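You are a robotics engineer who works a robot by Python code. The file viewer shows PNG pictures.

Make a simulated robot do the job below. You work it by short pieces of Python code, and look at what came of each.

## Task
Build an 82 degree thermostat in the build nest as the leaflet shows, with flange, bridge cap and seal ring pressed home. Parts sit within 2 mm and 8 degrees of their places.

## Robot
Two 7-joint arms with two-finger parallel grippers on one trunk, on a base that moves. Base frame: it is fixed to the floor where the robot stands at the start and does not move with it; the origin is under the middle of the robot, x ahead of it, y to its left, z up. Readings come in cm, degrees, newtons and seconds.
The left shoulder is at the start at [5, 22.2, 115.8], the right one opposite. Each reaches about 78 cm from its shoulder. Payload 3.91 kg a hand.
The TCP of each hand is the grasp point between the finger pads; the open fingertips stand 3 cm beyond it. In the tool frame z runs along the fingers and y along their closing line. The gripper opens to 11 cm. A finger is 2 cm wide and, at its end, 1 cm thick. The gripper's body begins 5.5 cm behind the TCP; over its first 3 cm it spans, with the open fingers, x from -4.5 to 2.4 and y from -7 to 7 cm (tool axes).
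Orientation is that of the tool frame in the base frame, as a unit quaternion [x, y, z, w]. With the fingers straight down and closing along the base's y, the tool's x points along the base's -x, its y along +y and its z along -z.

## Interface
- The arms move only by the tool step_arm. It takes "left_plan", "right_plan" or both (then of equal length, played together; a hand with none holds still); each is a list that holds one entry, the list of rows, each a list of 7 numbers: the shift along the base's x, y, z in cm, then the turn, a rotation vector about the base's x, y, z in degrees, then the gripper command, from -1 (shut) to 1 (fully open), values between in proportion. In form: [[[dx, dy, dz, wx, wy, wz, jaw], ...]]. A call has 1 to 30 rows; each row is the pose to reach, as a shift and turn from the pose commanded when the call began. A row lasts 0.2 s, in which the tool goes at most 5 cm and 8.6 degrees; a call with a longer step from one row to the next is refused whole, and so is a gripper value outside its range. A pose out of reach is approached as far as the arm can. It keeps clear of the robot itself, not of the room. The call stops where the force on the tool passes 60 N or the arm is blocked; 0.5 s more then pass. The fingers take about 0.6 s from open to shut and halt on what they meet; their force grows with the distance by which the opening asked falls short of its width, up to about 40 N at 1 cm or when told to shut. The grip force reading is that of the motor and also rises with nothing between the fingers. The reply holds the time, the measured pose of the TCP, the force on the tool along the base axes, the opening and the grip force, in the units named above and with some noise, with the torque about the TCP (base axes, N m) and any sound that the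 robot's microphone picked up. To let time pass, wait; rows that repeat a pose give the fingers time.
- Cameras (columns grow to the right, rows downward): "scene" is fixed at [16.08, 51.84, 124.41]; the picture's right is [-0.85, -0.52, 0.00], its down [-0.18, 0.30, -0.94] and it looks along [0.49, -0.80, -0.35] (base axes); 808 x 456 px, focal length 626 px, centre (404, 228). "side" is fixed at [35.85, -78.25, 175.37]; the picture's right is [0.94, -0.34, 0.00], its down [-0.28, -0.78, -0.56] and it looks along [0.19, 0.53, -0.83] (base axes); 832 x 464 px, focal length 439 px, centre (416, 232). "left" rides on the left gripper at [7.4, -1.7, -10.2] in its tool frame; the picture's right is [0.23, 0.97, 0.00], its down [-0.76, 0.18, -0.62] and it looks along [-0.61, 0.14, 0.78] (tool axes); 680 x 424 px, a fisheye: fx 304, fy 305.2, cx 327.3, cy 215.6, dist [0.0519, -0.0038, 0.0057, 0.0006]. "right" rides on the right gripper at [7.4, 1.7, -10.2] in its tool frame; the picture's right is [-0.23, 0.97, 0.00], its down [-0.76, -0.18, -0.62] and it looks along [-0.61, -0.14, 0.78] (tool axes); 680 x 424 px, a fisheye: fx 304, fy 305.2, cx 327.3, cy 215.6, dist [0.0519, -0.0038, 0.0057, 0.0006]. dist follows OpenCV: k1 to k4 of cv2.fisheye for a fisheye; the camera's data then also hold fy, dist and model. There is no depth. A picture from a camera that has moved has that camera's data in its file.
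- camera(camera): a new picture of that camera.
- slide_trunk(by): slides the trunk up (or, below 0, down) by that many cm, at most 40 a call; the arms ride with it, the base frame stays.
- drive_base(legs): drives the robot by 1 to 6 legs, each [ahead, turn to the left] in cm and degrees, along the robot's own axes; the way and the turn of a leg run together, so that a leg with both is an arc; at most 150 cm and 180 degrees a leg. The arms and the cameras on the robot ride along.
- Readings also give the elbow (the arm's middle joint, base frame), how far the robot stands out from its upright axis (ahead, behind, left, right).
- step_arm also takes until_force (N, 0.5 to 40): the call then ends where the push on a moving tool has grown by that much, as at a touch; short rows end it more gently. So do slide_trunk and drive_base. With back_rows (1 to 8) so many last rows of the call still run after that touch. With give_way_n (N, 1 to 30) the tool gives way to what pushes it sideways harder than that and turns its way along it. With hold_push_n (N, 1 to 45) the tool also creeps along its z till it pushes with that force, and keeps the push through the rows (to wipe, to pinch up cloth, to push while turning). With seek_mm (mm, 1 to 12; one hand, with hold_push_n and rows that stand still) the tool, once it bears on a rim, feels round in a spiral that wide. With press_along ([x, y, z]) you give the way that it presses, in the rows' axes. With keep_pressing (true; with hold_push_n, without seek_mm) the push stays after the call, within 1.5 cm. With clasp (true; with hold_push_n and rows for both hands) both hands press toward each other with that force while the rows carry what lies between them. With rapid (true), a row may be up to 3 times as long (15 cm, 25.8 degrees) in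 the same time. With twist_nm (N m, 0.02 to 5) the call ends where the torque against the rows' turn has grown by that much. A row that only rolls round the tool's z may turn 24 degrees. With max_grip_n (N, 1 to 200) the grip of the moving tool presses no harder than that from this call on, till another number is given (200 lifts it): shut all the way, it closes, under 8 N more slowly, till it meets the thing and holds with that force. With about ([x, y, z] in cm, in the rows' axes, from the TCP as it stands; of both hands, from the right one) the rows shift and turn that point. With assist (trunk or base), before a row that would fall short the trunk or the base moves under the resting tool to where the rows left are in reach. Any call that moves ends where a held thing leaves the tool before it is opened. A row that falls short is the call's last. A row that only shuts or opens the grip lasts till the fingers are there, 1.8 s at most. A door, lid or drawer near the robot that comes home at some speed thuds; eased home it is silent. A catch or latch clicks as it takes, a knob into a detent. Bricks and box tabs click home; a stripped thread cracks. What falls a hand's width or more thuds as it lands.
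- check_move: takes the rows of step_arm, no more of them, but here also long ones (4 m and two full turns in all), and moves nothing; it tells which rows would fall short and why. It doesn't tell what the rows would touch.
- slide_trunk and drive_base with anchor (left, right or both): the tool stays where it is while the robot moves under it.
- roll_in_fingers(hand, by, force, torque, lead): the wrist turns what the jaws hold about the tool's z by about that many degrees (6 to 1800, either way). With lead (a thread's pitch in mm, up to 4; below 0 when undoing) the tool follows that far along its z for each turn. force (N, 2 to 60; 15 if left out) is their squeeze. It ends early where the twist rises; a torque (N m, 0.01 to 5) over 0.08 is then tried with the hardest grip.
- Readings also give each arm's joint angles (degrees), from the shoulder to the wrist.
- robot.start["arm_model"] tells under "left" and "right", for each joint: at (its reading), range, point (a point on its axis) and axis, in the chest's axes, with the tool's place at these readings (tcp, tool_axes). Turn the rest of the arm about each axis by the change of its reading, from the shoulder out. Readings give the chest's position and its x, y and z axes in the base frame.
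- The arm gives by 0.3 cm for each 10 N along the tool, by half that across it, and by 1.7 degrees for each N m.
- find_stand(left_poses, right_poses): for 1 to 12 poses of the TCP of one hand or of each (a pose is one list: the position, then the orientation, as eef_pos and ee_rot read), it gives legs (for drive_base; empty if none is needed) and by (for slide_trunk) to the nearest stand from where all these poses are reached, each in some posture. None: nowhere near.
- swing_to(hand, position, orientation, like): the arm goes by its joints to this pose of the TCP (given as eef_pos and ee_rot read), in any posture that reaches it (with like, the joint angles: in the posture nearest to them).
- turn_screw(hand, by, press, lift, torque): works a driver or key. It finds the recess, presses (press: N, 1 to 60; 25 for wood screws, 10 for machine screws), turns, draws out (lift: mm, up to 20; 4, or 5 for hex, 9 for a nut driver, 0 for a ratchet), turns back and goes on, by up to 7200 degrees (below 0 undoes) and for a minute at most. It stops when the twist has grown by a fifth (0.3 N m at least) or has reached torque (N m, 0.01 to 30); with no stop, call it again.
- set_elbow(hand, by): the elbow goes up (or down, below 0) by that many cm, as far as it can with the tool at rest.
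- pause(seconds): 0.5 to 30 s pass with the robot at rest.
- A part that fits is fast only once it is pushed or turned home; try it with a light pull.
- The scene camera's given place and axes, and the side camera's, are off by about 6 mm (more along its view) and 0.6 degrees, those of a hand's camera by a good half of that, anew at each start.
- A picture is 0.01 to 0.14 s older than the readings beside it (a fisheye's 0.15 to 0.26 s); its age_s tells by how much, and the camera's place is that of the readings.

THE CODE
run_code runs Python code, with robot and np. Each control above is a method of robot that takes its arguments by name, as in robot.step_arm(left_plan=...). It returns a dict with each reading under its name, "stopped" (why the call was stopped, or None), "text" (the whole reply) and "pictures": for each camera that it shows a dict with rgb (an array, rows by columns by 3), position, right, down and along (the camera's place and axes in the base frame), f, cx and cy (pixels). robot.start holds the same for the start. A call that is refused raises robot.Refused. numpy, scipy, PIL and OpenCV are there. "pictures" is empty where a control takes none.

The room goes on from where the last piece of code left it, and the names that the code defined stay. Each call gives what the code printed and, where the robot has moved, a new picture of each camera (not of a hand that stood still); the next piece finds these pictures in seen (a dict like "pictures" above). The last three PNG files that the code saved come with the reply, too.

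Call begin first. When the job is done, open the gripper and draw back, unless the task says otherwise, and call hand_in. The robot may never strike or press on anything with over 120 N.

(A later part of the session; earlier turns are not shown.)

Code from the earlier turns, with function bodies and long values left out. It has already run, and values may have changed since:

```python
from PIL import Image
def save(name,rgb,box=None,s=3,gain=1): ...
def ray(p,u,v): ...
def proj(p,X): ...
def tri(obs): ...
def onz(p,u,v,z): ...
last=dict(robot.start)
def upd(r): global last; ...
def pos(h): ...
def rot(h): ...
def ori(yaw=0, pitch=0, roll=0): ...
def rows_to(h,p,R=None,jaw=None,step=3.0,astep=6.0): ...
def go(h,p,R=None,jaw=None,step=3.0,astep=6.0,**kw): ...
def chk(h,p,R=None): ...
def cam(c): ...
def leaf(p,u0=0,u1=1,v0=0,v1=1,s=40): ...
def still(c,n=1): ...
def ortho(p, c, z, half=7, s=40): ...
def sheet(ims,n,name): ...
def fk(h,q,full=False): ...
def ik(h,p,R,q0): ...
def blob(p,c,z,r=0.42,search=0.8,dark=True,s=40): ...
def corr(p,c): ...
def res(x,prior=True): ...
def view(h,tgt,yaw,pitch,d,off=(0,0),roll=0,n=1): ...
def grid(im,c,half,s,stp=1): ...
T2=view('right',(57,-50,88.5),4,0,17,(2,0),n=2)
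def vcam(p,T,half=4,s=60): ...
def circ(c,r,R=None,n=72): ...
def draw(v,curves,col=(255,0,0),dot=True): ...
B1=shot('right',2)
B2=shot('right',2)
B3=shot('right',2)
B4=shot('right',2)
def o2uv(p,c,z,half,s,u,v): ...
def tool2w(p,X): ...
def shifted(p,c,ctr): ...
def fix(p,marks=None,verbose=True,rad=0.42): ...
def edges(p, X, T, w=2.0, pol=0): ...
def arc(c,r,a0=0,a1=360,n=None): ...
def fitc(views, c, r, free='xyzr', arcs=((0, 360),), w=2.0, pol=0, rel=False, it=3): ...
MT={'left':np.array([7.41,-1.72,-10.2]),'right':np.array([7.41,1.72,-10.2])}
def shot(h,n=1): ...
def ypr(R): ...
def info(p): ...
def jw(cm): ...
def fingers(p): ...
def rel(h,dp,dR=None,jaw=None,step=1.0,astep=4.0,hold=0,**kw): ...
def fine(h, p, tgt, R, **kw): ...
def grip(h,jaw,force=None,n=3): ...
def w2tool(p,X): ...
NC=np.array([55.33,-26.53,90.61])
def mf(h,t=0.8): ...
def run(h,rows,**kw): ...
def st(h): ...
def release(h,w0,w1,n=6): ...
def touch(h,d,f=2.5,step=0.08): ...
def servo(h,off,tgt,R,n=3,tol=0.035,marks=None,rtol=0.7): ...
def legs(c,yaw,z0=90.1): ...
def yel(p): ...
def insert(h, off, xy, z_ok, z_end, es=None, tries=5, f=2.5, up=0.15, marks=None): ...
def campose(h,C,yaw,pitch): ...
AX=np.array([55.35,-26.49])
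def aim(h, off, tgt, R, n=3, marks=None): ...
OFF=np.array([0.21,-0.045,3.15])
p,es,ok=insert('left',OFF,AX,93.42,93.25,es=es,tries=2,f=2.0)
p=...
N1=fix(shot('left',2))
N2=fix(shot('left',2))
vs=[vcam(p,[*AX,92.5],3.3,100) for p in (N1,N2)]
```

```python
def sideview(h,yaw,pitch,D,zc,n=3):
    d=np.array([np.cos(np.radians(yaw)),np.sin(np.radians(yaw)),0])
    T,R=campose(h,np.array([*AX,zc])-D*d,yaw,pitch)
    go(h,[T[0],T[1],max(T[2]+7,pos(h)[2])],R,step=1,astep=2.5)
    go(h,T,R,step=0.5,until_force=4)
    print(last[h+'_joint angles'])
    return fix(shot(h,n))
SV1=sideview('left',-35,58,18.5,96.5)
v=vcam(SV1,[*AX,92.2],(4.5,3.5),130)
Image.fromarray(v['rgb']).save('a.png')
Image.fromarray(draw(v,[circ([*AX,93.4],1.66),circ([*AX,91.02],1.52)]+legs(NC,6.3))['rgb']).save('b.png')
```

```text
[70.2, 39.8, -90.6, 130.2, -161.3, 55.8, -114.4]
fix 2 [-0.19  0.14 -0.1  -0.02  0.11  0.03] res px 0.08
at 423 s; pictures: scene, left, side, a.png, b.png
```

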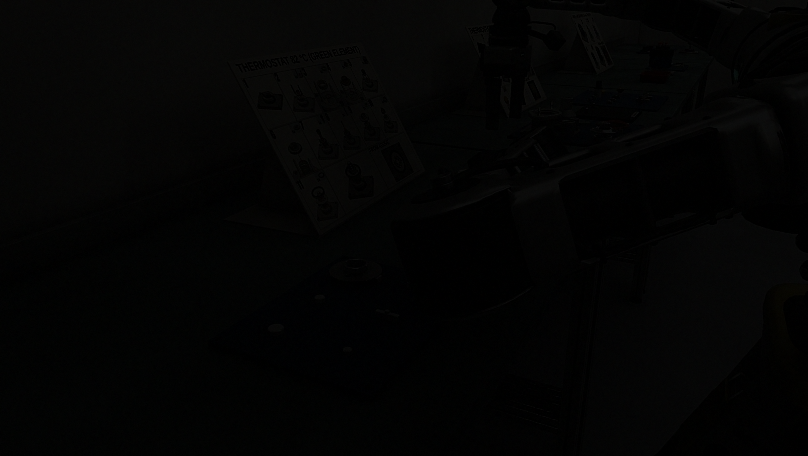

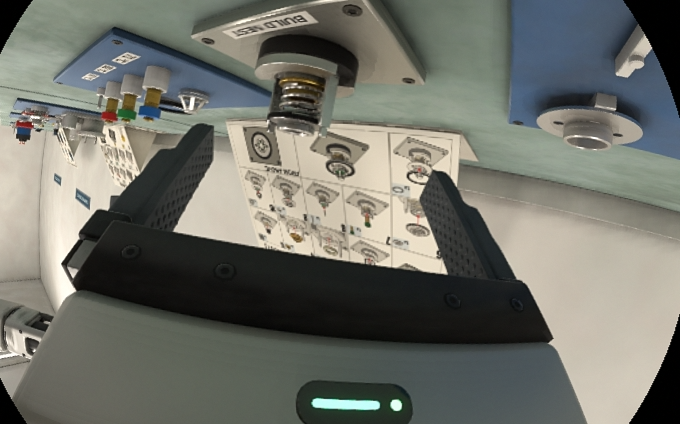

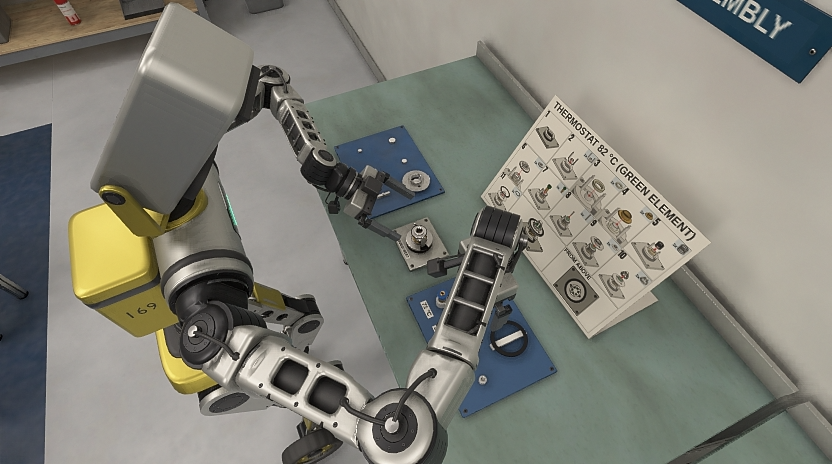

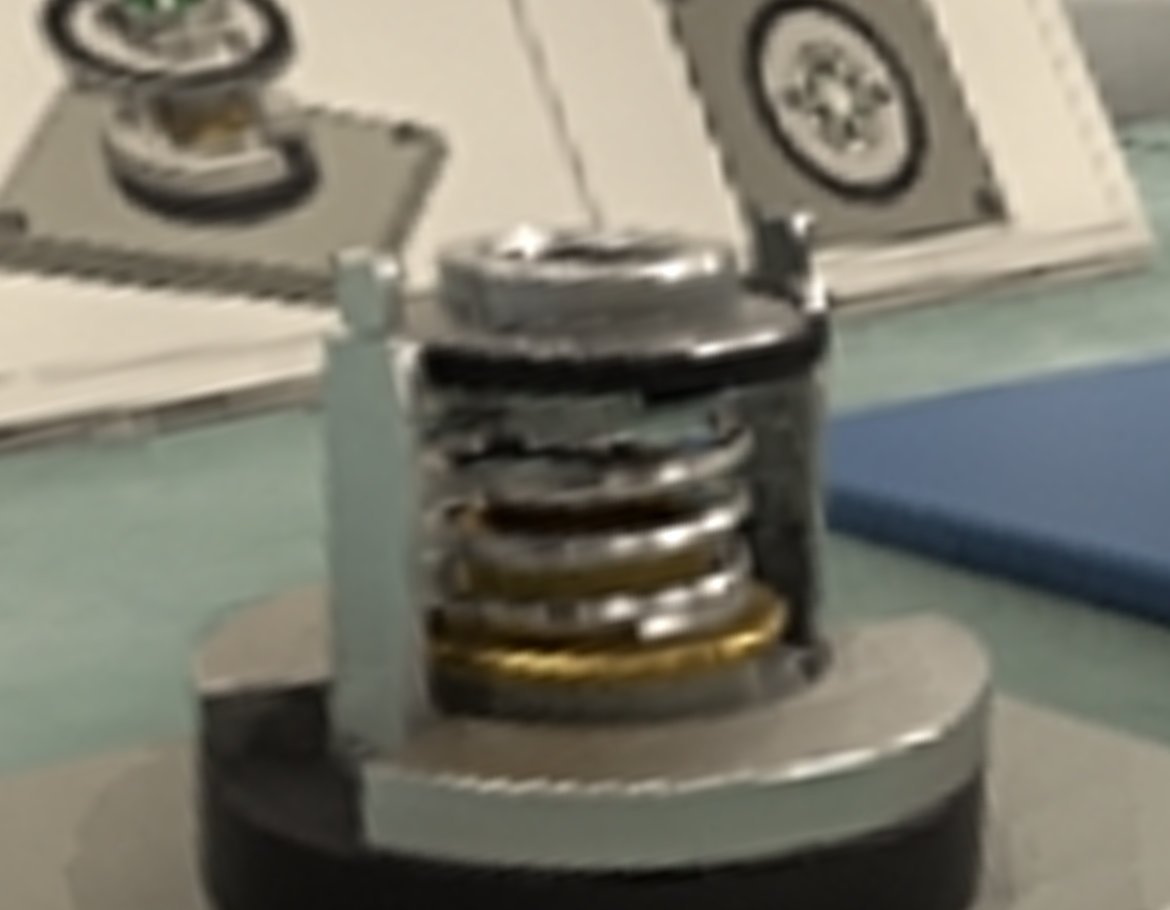

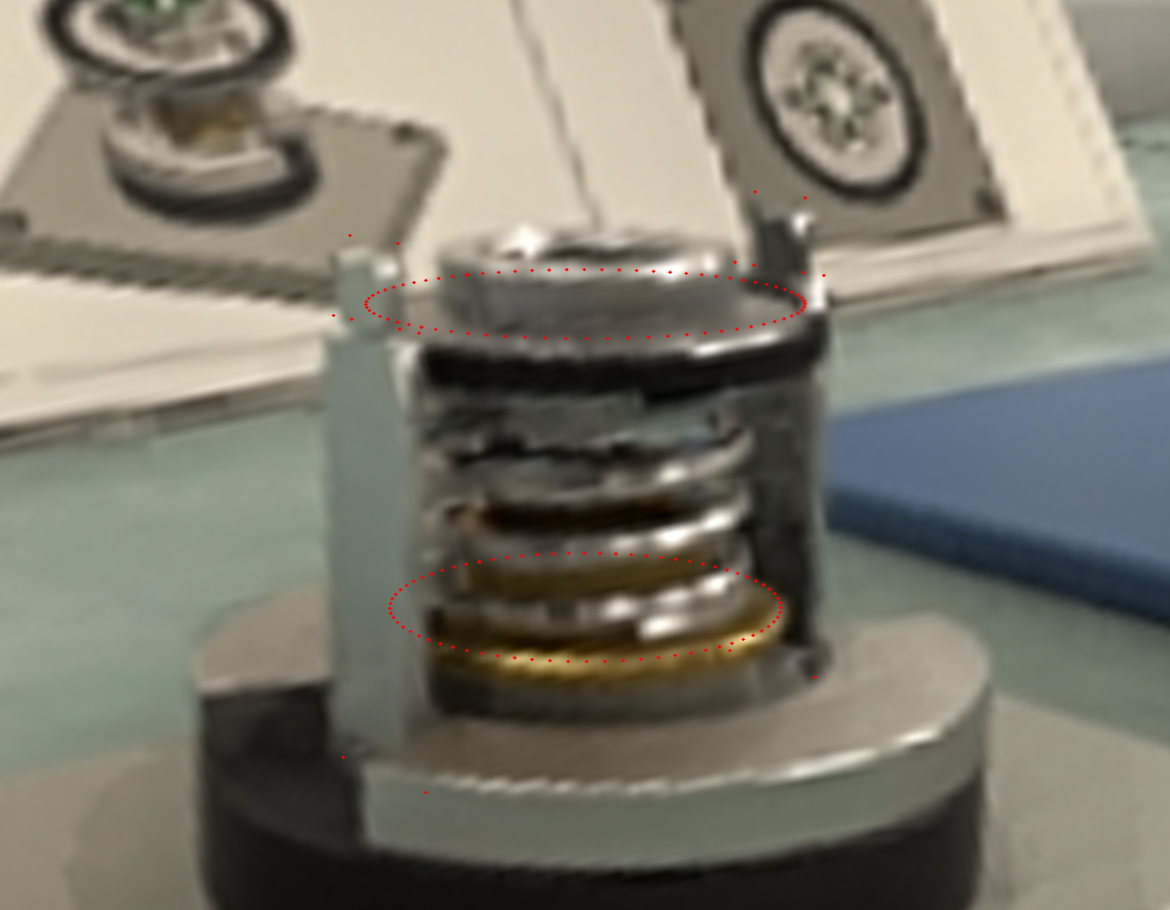

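```python
rel('left',[0,0,9],step=0.6)
go('left',(55,-8,107),ori(0,0),step=1.2,astep=3)
EL=np.array([54.7,-48.7,92.5])
E=[]
for yaw in (4,50,94):
    go('right',(EL[0],EL[1],100.5),ori(yaw),step=1.2,astep=4); E.append(shot('right',2)); info(E[-1])
def grn(p):
    q=dict(p); I=p['rgb'].astype(float); g=np.clip((I[...,1]-0.5*I[...,0]-0.5*I[...,2])*3,0,255); q['rgb']=np.stack([g,g,g],-1); return q
vE=[vcam(p,EL-[0,0,1],3,90) for p in E+[B1,B4,T2]]
sheet([v['rgb'] for v in vE],3,'a.png')
p=E[0]; v=vcam(p,tool2w(p,[0,0,3]),(7.5,3),90); Image.fromarray(draw(v,fingers(p),dot=False)['rgb']).save('b.png')
```

```text
right tcp [ 54.78 -48.76 100.34] read [ 54.69 -48.76 100.58] ypr [3.9  0.26 0.22] w 10.98
right tcp [ 54.79 -48.58 100.46] read [ 54.69 -48.62 100.42] ypr [50.24  0.11 -0.27] w 10.98
right tcp [ 54.81 -48.74 100.45] read [ 54.86 -48.73 100.63] ypr [94.11 -0.1  -0.13] w 10.98
at 440 s; pictures: scene, right, left, side, a.png, b.png
```

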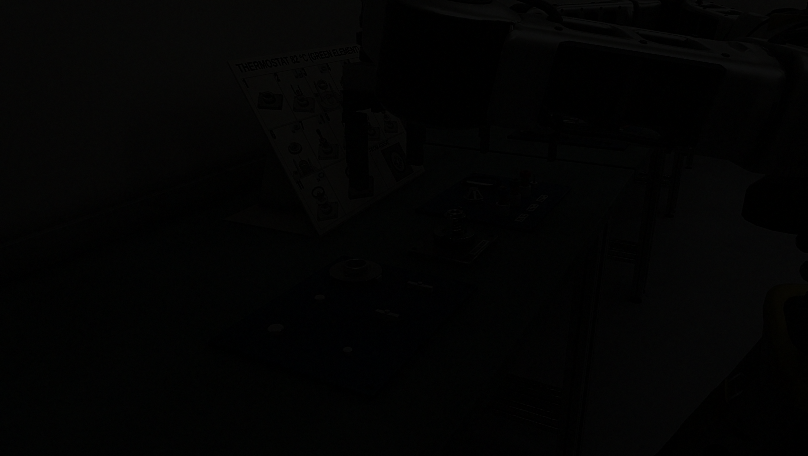

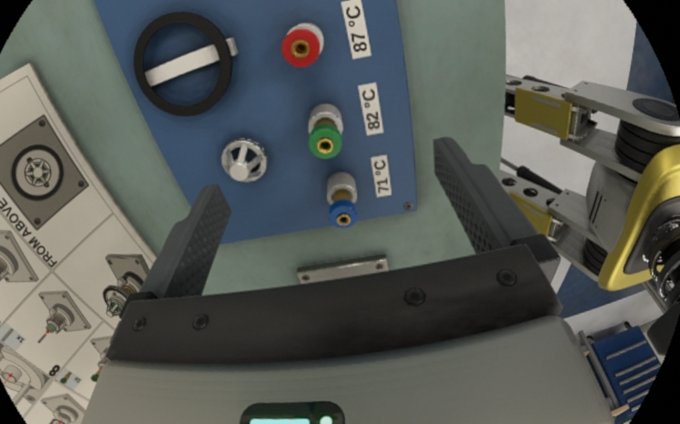

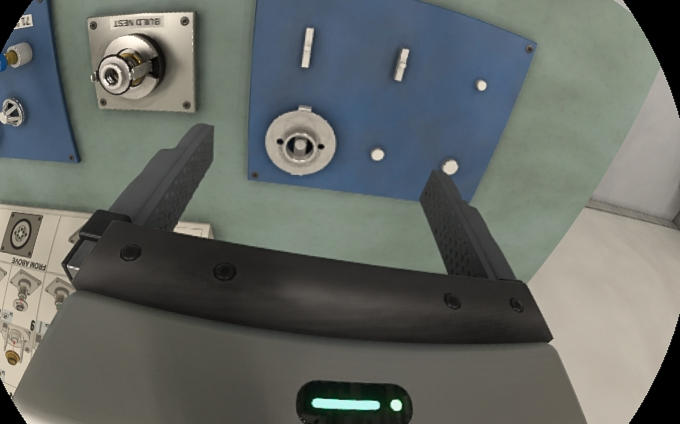

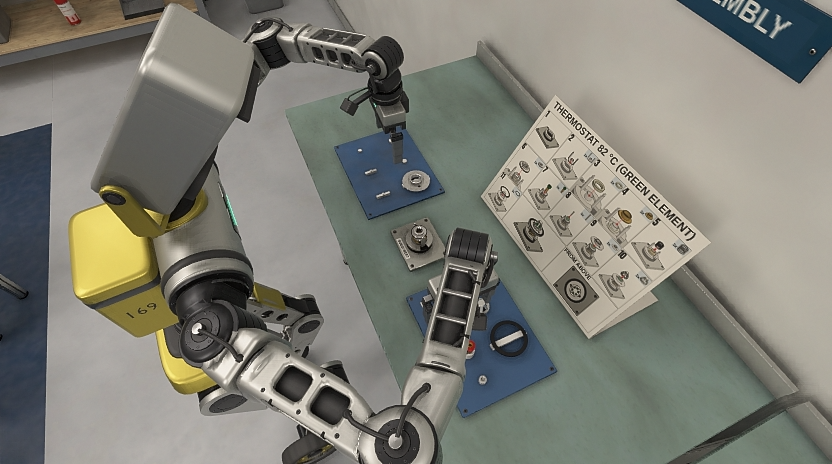

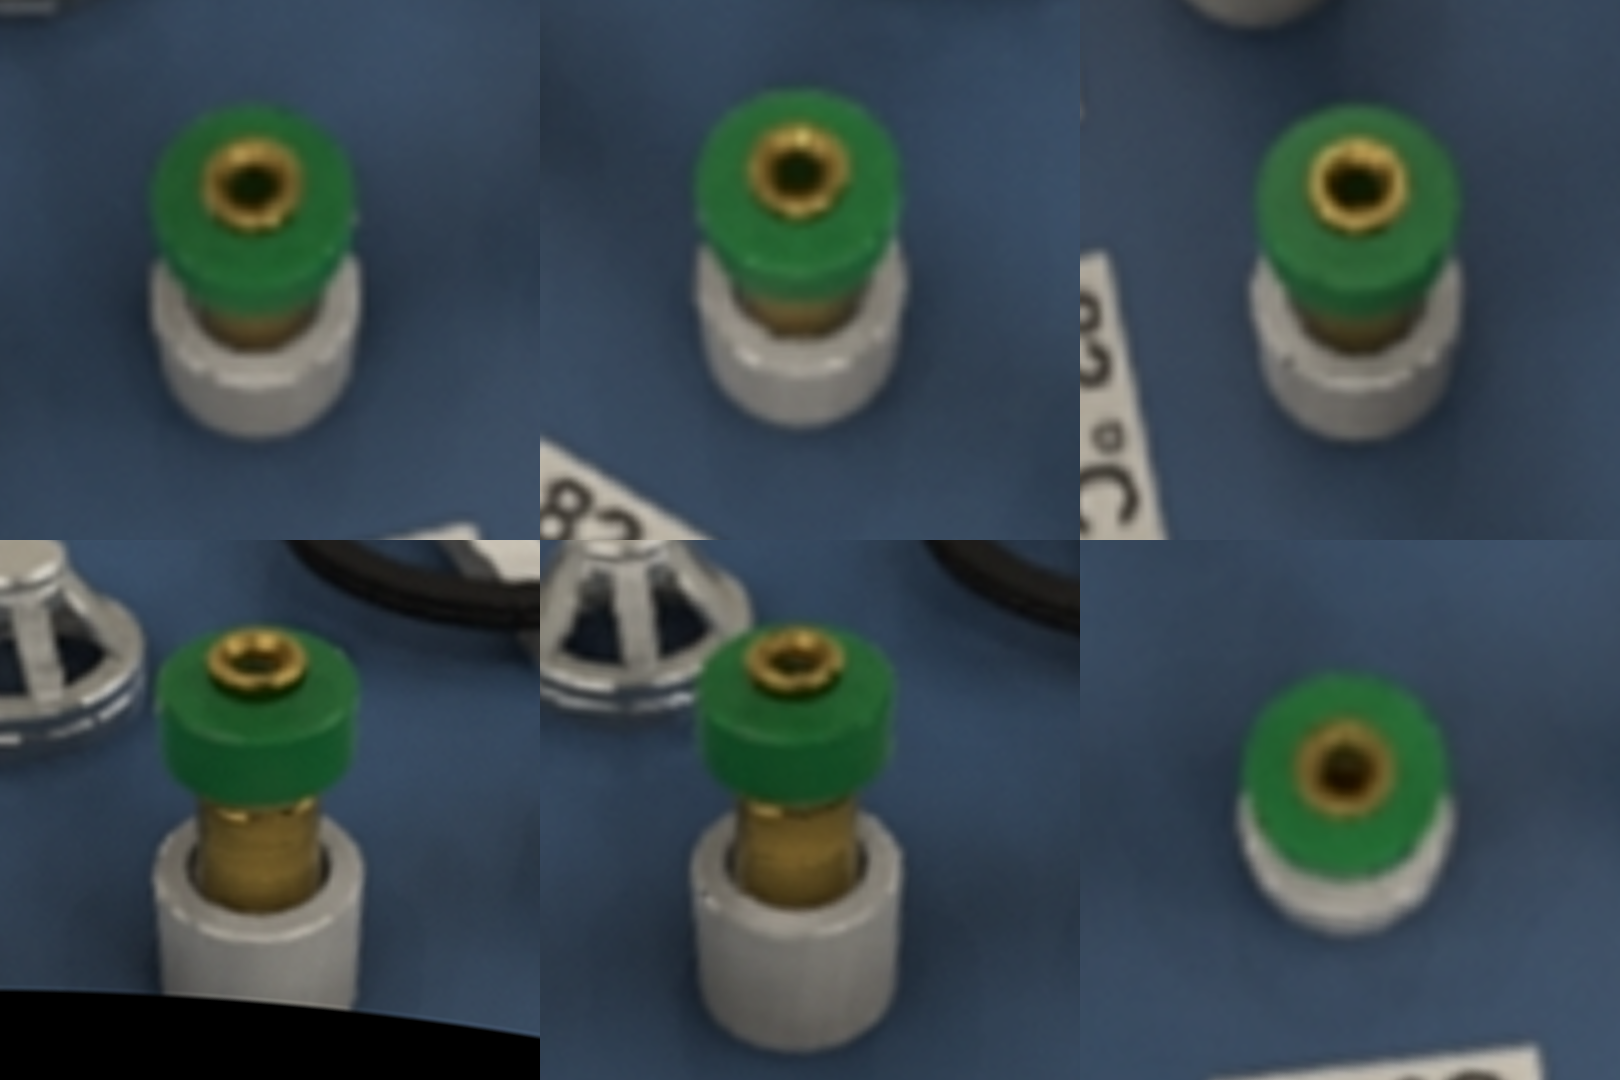

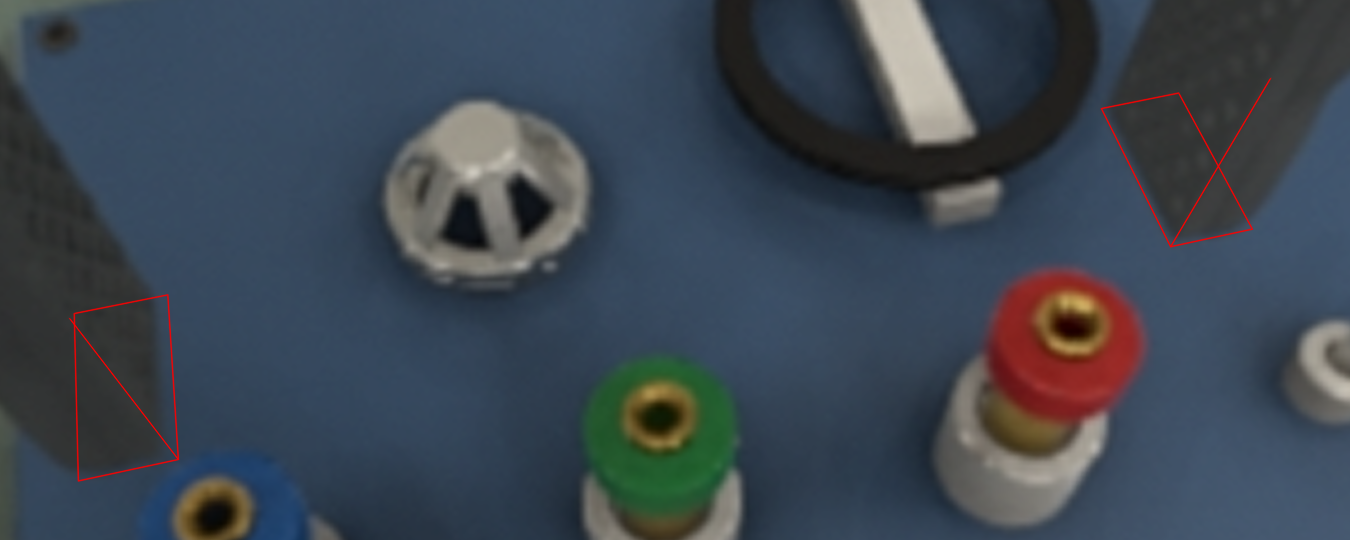

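```python
allE=E+[B1,B4,T2]
h1,e,n=fitc([grn(p) for p in allE],[54.7,-48.7,93.2],1.05,pol=-1,arcs=((90,150),(210,270)),rel=True,w=3); print('head top',h1,e,n)
h2,e,n=fitc([grn(p) for p in allE],[*h1[:2],92.3],h1[3],free='z',pol=-1,arcs=((-70,70),),rel=True,w=3); print('head bottom',h2,e,n)
print('hole',tri([(vE[0],253,185),(vE[1],798-540,172),(vE[2],1357-1080,186),(vE[3],258,657-540),(vE[4],795-540,659-540),(vE[5],1346-1080,769-540)]))
go('right',(h1[0],h1[1],100.5),ori(64),step=1,astep=4,jaw=jw(4.0))
G1=shot('right',2)
fine('right',G1,[h1[0],h1[1],97.2],ori(64),step=0.5,until_force=3)
G2=shot('right',2); info(G2)
x3,e,n=fitc([grn(G2)],h1[:3],h1[3],free='xy',pol=-1,arcs=((90,270),),rel=True,w=3); print(x3,w2tool(G2,x3[:3]))
v=vcam(G2,x3[:3],3.5,110); draw(v,fingers(G2),dot=False); Image.fromarray(draw(v,[circ(x3[:3],x3[3]),circ([*x3[:2],h2[2]],x3[3])])['rgb']).save('a.png')
```

```text
head top [ 54.8  -48.58  93.19   1.04] 0.36 120
head bottom [ 54.8  -48.58  92.41   1.04] 0.63 138
hole (array([ 54.81, -48.57,  93.51]), [0.03, 0.12, 0.05, 0.03, 0.03, 0.09])
right tcp [ 54.84 -48.53  97.16] read [ 54.73 -48.64  97.42] ypr [64.1   0.15  0.19] w 3.99
[ 54.88 -48.43  93.19   1.04] [-0.1  -0.    3.97]
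at 445 s; pictures: scene, right, side, a.png
```

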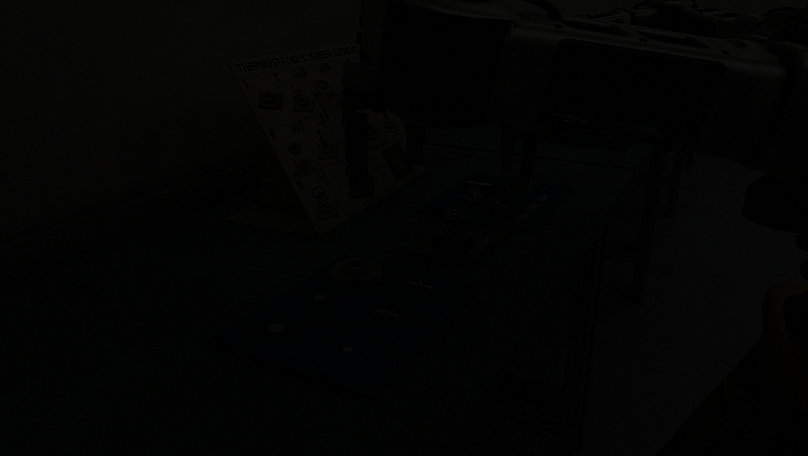

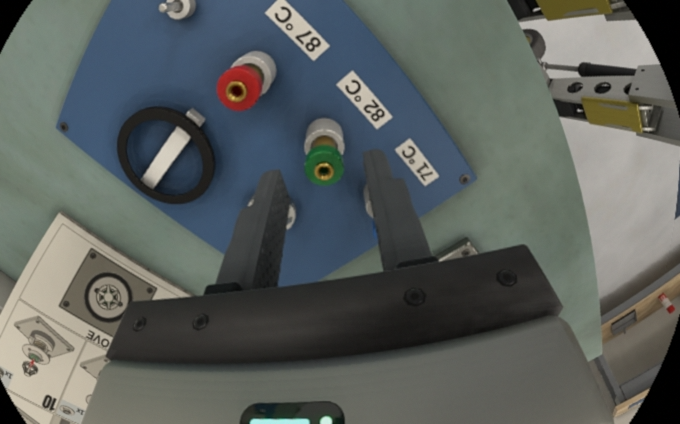

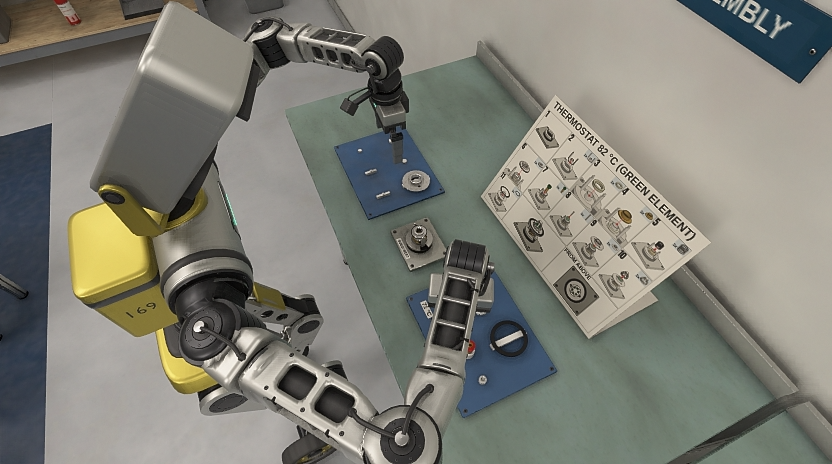

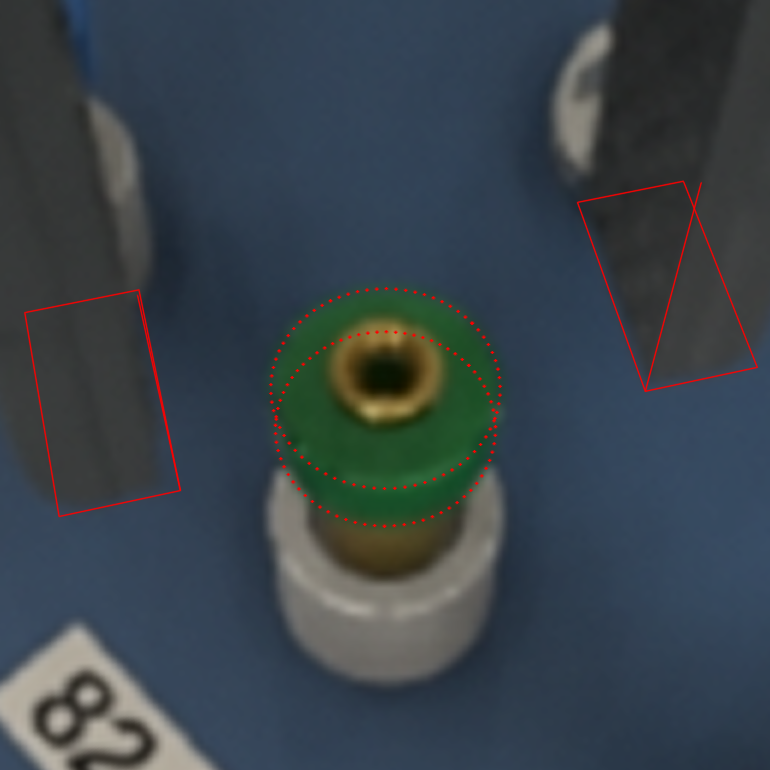

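```python
MT['right']=np.array([7.41,1.64,-10.07])
G2=shot('right',2); x3,e,n=fitc([grn(G2)],h1[:3],h1[3],free='xy',pol=-1,arcs=((90,270),),rel=True,w=3); print(x3,w2tool(G2,x3[:3]))
fine('right',G2,[x3[0],x3[1],95.5],ori(64),step=0.25,until_force=3)
G3=shot('right',2); info(G3); x3,e,n=fitc([grn(G3)],x3[:3],h1[3],free='xy',pol=-1,arcs=((90,270),),rel=True,w=3); print(w2tool(G3,x3[:3]))
o=w2tool(G3,x3[:3])
if np.hypot(*o[:2])>0.08:
    rel('right',G3['R'].apply([o[0],o[1],0]),hold=1)
    G3=shot('right',2); x3,e,n=fitc([grn(G3)],x3[:3],h1[3],free='xy',pol=-1,arcs=((90,270),),rel=True,w=3); print(w2tool(G3,x3[:3]))
grip('right',-1,14); G3b=shot('right',2); print(mf('right'))
rel('right',[0,0,3],step=0.15,until_force=4); st('right')
G4=shot('right',3)
sheet([vcam(p,tool2w(p,[0,0,4]),(2.2,3),130)['rgb'] for p in (G3,G3b,G4)],3,'a.png')
```

```text
[ 54.87 -48.44  93.19   1.04] [-0.09 -0.07  4.1 ]
right tcp [ 54.77 -48.65  95.52] read [ 54.87 -48.77  95.49] ypr [64.04  0.09  0.13] w 3.99
[-0.21  0.01  2.33]
[ 0.13 -0.03  2.35]
right pos [ 54.95 -48.63  95.51] ypr [64.01  0.02  0.26] F [0.2, 0.3, -0.4] M [-0.04, -0.02, 0.01] w 2.02 g 11.8
[ 0.01 -0.23  0.  ]
right pos [ 54.97 -48.35  98.54] ypr [64.01  0.02  0.26] F [0.0, -0.6, -0.6] M [0.01, 0.02, -0.01] w 2.01 g 11.7
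at 457 s; pictures: scene, right, side, a.png
```

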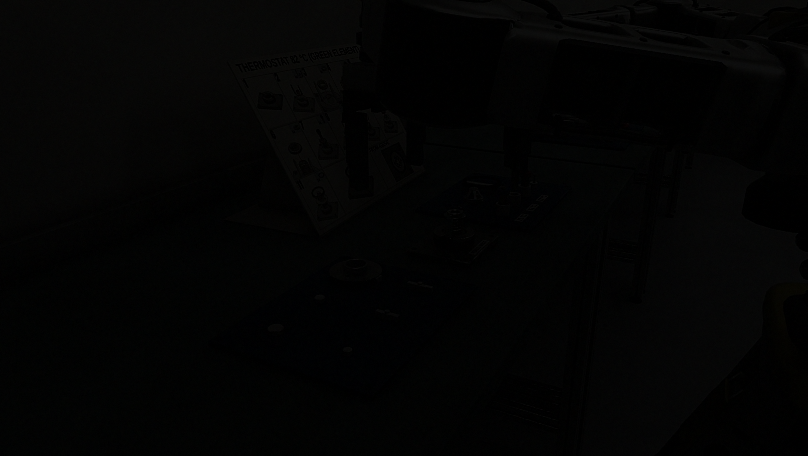

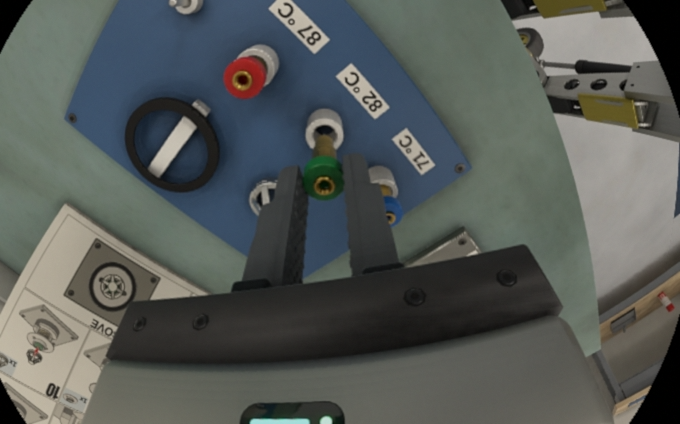

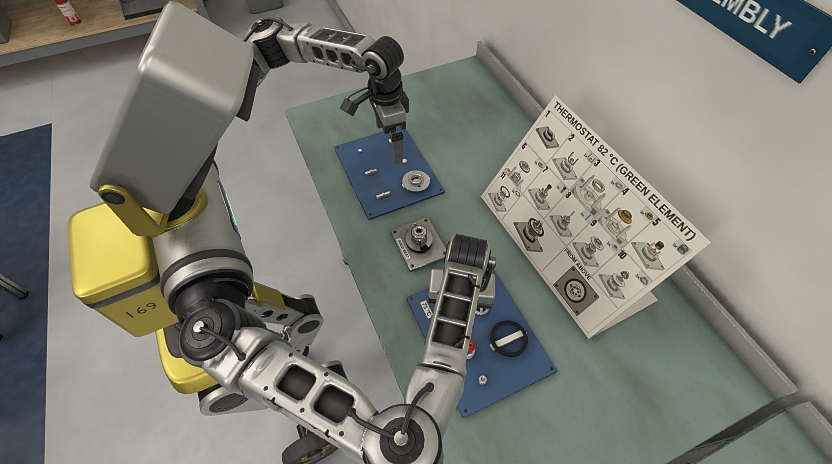

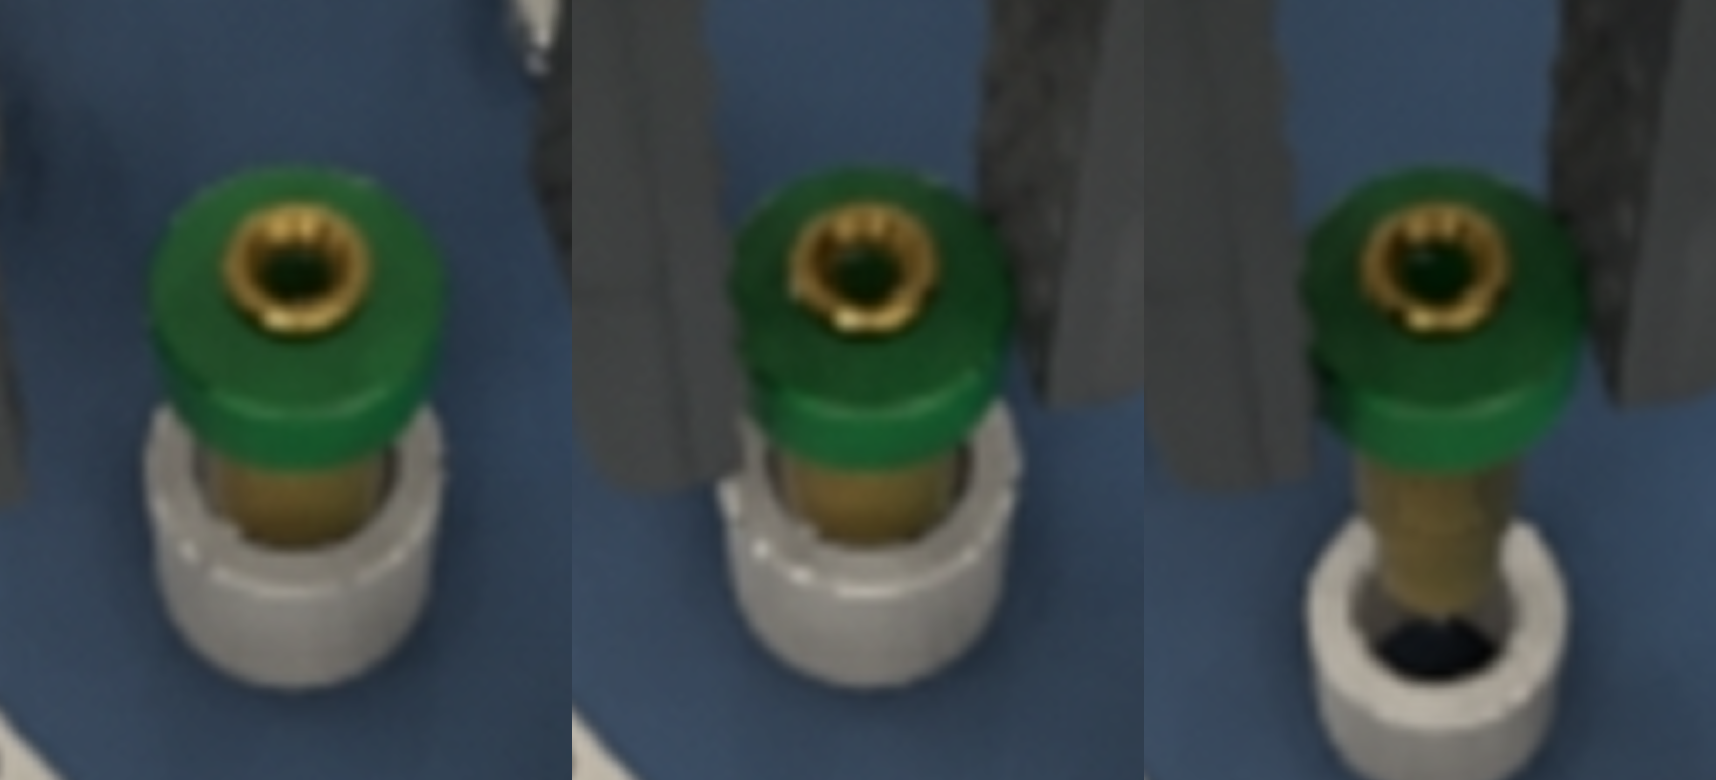

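```python
rel('right',[0,0,6],step=0.6)
x3,e,n=fitc([grn(G4)],tool2w(G4,[0.13,0,2.35]),h1[3],free='xy',pol=-1,arcs=((100,260),),rel=True,w=3); EO=w2tool(G4,x3[:3]); print(EO)
SV2=sideview('left',-35,62,22,97.0)
OFF=np.array([EO[0],EO[1],6.8])
go('right',(55,-36,104.5),ori(64),step=1.2)
go('right',(*AX,104),ori(64),step=1.0)
go('right',(*AX,101.8),ori(64),step=0.5,until_force=3)
p,es=aim('right',OFF,[*AX,94.7],ori(64),3)
o=fix(shot('left',3))
def axis_line(p,xy,z0,z1): return tool2w(p,[[xy[0],xy[1],z0],[xy[0],xy[1],z1]])
v=vcam(o,[*AX,95.2],(3.5,4.5),110); draw(v,[axis_line(p,OFF,2,6.8)],dot=False); draw(v,[np.array([[*AX,90],[*AX,94.4]])],(0,255,255),dot=False)
v2=vcam(p,[*AX,95.2],(3.5,4.5),110); draw(v2,[circ(tool2w(p,OFF),0.47,n=24),circ([*AX,93.8],0.8,n=24)])
sheet([v['rgb'],v2['rgb']],2,'a.png')
```

```text
[ 0.13 -0.02  2.35]
[54.0, 45.7, -75.6, 138.5, -163.4, 58.2, -124.1]
fix 3 [-0.12  0.05 -0.02  0.07  0.01 -0.03] res px 0.06
  err [ 0.13  0.18 -0.18] rot [0.4  0.05 0.04]
  err [ 0.01 -0.02 -0.05] rot [0.36 0.05 0.05]
  err [-0.03  0.07 -0.02] rot [0.36 0.04 0.03]
fix 3 [-0.11  0.05 -0.04  0.02  0.02 -0.06] res px 0.04
at 481 s; pictures: scene, right, left, side, a.png
```

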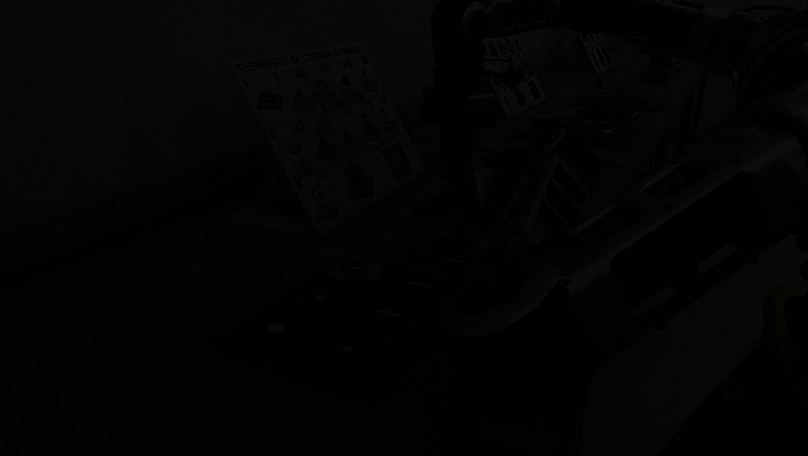

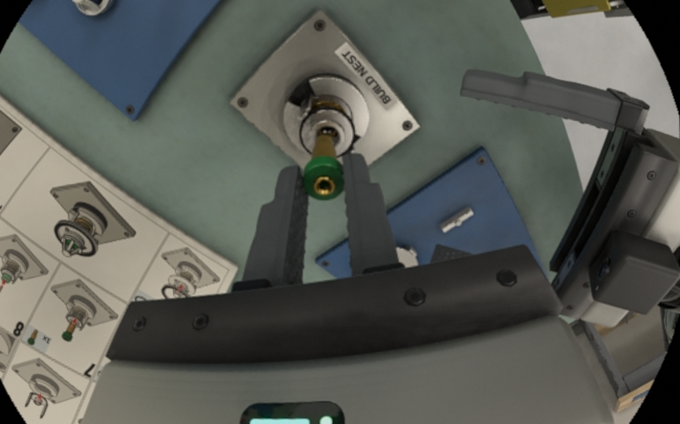

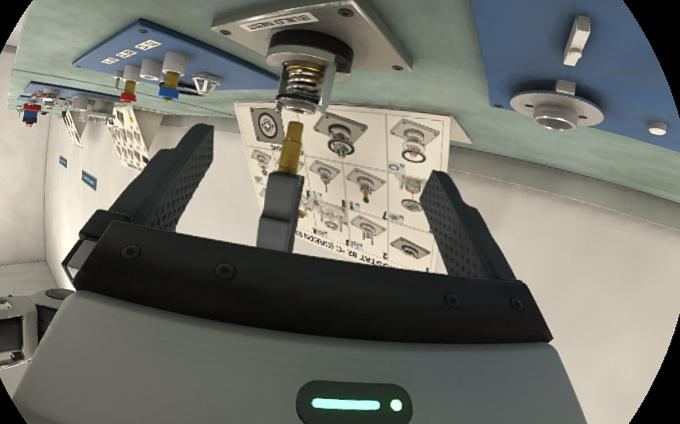

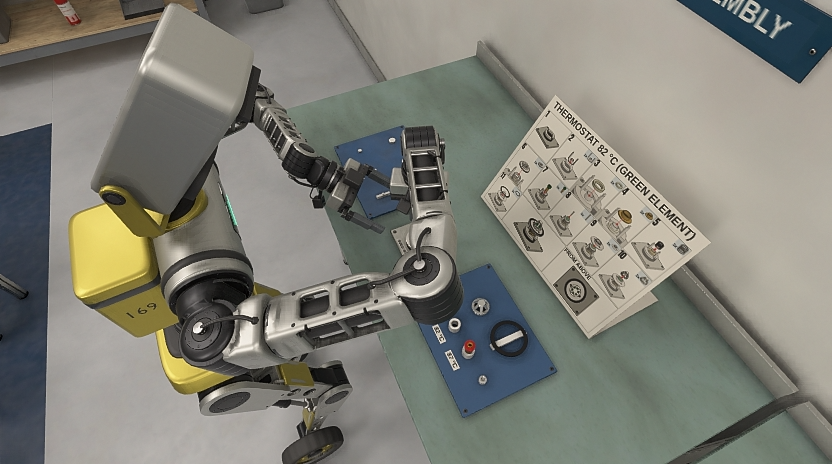

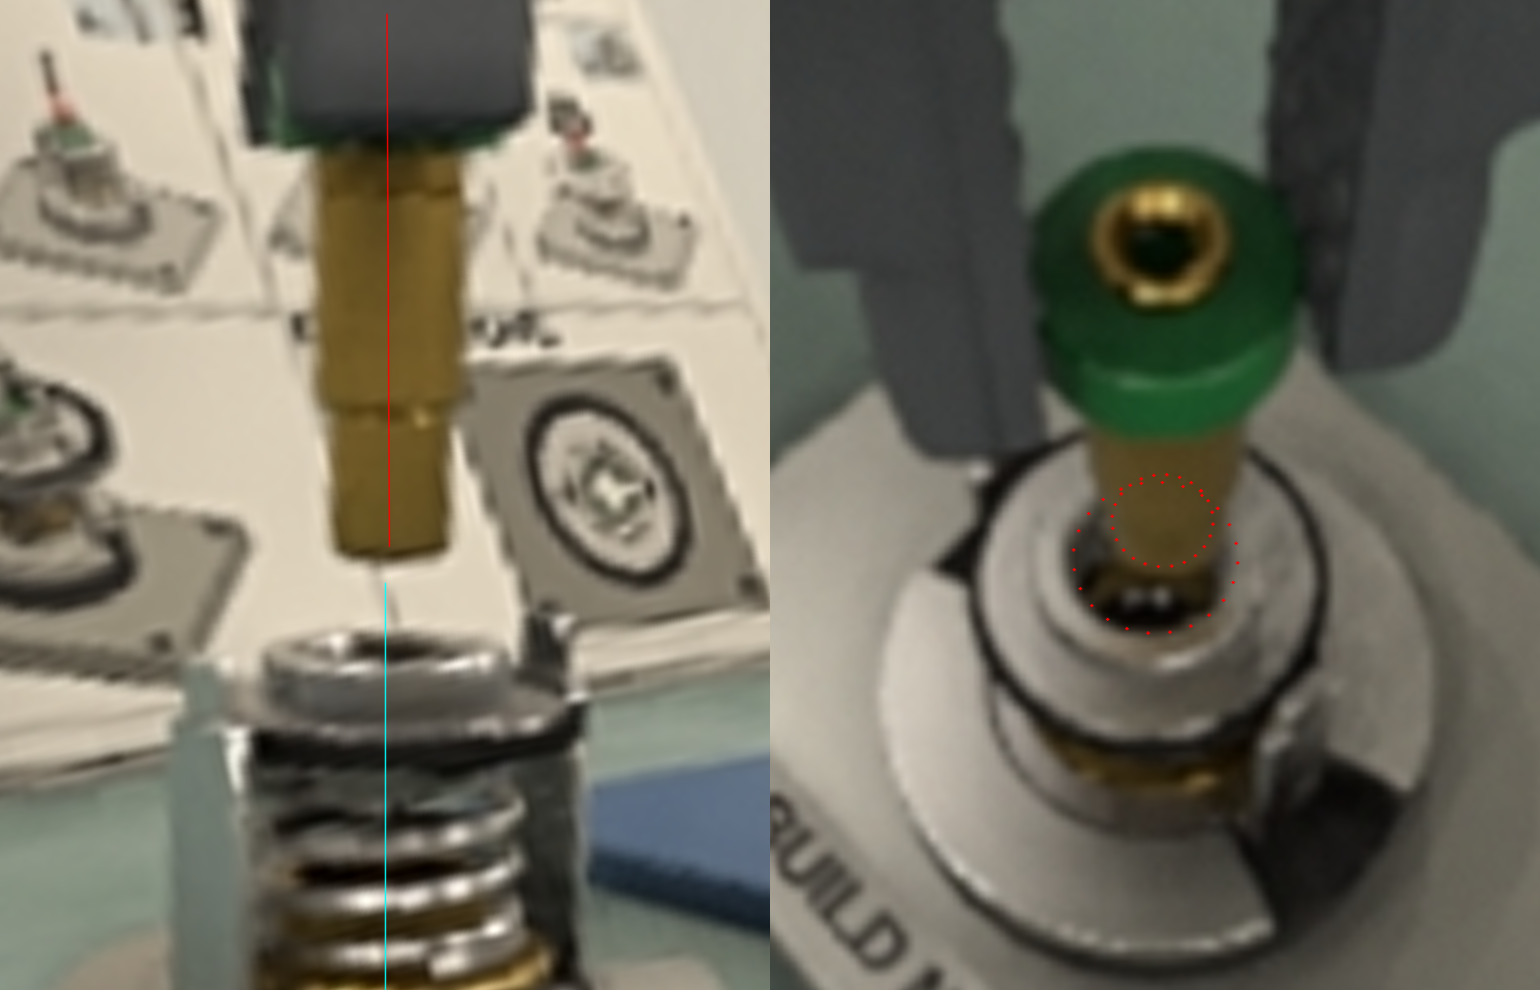

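```python
AX2=np.array([55.31,-26.48])
es=[e+AX2-AX for e in es]; d=np.mean(es,0); print(d)
rel('right',[d[0],d[1],-1.3],step=0.1,until_force=2.5); es=[e-d for e in es]
p=fix(shot('right'),verbose=False); X=tool2w(p,OFF); print(X); es.append(AX2-X[:2])
d=np.mean(es,0)
r=rel('right',[d[0],d[1],-1.5],step=0.08,until_force=2.5); es=[e-d for e in es]
p=fix(shot('right'),verbose=False); X=tool2w(p,OFF); print(X,last['right_mean force']); es.append(AX2-X[:2])
if not r['stopped']:
    last['touched']=False
    p,es,ok=insert('right',OFF,AX2,90.4,90.0,es=es,tries=2,f=2.5)
o=fix(shot('left',3))
v=vcam(o,[*AX,93.2],(3.5,3.5),110)
v2=vcam(p,[*AX,93.8],(3.5,3.5),110)
sheet([v['rgb'],v2['rgb']],2,'a.png')
```

```text
[-0.05  0.03]
[ 55.35 -26.49  93.39]
[ 55.3  -26.54  91.88] [0.03, 0.1, -0.07]
 at [ 55.3  -26.54  91.89] err [0.01 0.06] F [0.23, 0.14, -0.23]
  > stopped in row 26 (right hand): the force on the tool changed by as much as was asked; the commanded pose now lies on the row's line, as far along as the tool got
 at [ 55.34 -26.53  90.23] err [-0.03  0.05] F [-0.1, -0.29, 0.13]
fix 3 [-0.12  0.05 -0.03  0.02  0.01 -0.06] res px 0.05
at 498 s; pictures: scene, right, side, a.png
```

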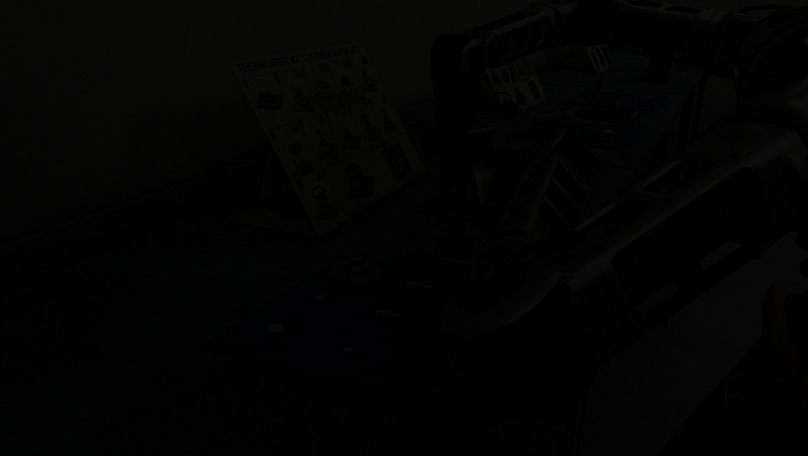

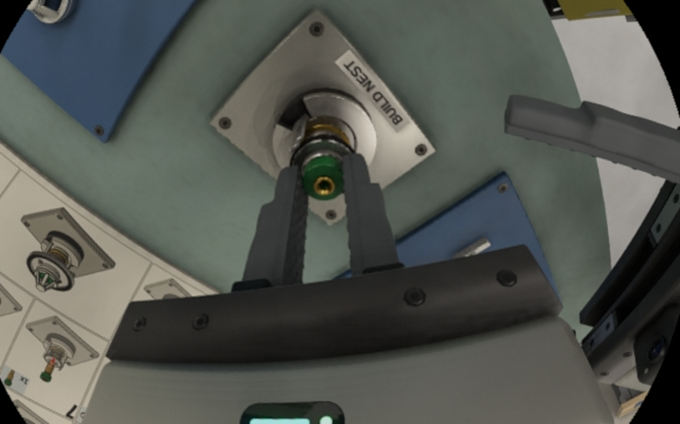

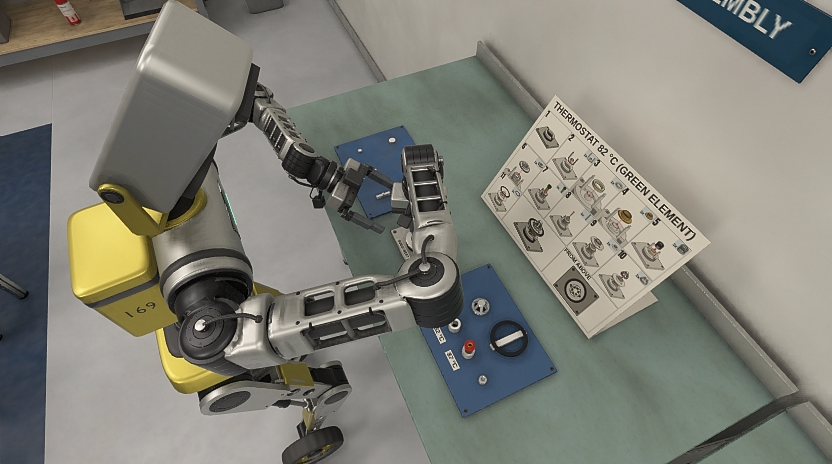

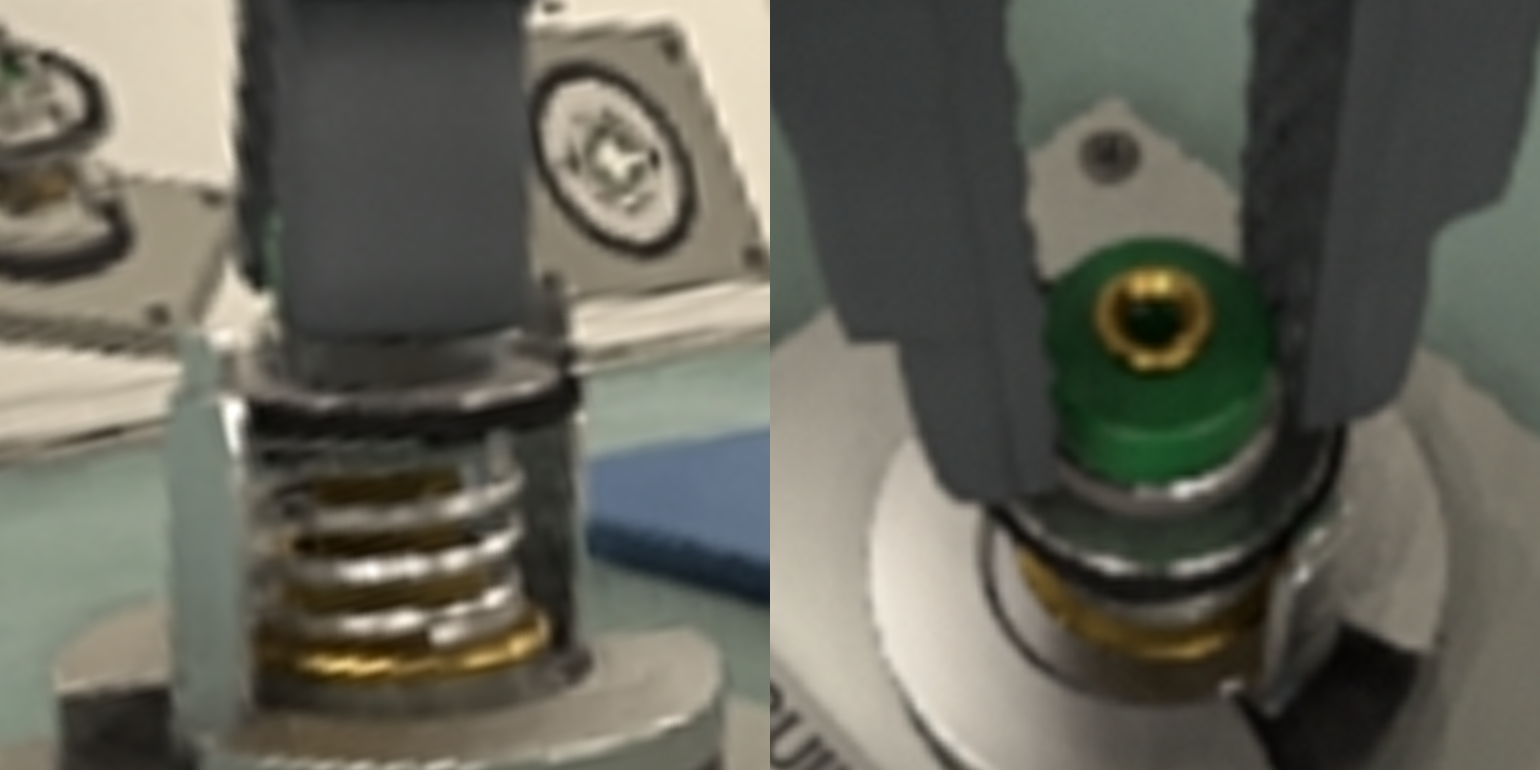

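```python
release('right',1.95,3.2)
rel('right',[0,0,4],step=0.5)
o=fix(shot('left',3)); N1=fix(shot('right',3))
hh,e,n=fitc([grn(N1),grn(o)],[*AX,94.62],1.04,free='xyz',pol=-1,arcs=((90,150),(210,270)),rel=True,w=2.5); print('head',hh,e,n)
v=vcam(o,[*AX,93.2],(3.5,3.5),110); v2=vcam(N1,[*AX,93.8],(3.5,3.5),110)
sheet([draw(q,[circ(hh[:3],hh[3],n=24)])['rgb'] for q in (v,v2)],2,'a.png')
rel('right',[0,0,4],step=1)
PIN=np.array([55.5,-60.7,91])
E=[]
for yaw in (4,64):
    go('right',(PIN[0],PIN[1],103 if not E else 98.5),ori(yaw),step=1.2,astep=4)
    if not E: go('right',(PIN[0],PIN[1],98.5),ori(yaw),step=1)
    E.append(shot('right',3)); info(E[-1])
vE=[vcam(p,PIN-[0,0,0.7],2.2,120) for p in E+[B2,B3]]
sheet([v['rgb'] for v in vE],2,'b.png')
```

```text
right pos [ 55.52 -26.36  97.11] ypr [64.17 -0.04  0.16] F [0.2, 0.3, -0.6] M [0.02, -0.02, 0.05] w 3.19 g 0.2
fix 3 [-0.11  0.06 -0.04  0.02  0.02 -0.07] res px 0.05
fix 4 [ 0.05 -0.09 -0.02 -0.   -0.06 -0.09] res px 0.14
head [ 55.36 -26.48  94.66   1.04] 0.22 40
right tcp [ 55.43 -60.4   98.64] read [ 55.52 -60.43  98.71] ypr [ 3.97 -0.05 -0.12] w 3.19
right tcp [ 55.43 -60.8   98.28] read [ 55.55 -60.8   98.34] ypr [64.18  0.03  0.  ] w 3.19
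at 516 s; pictures: scene, right, side, a.png, b.png
```

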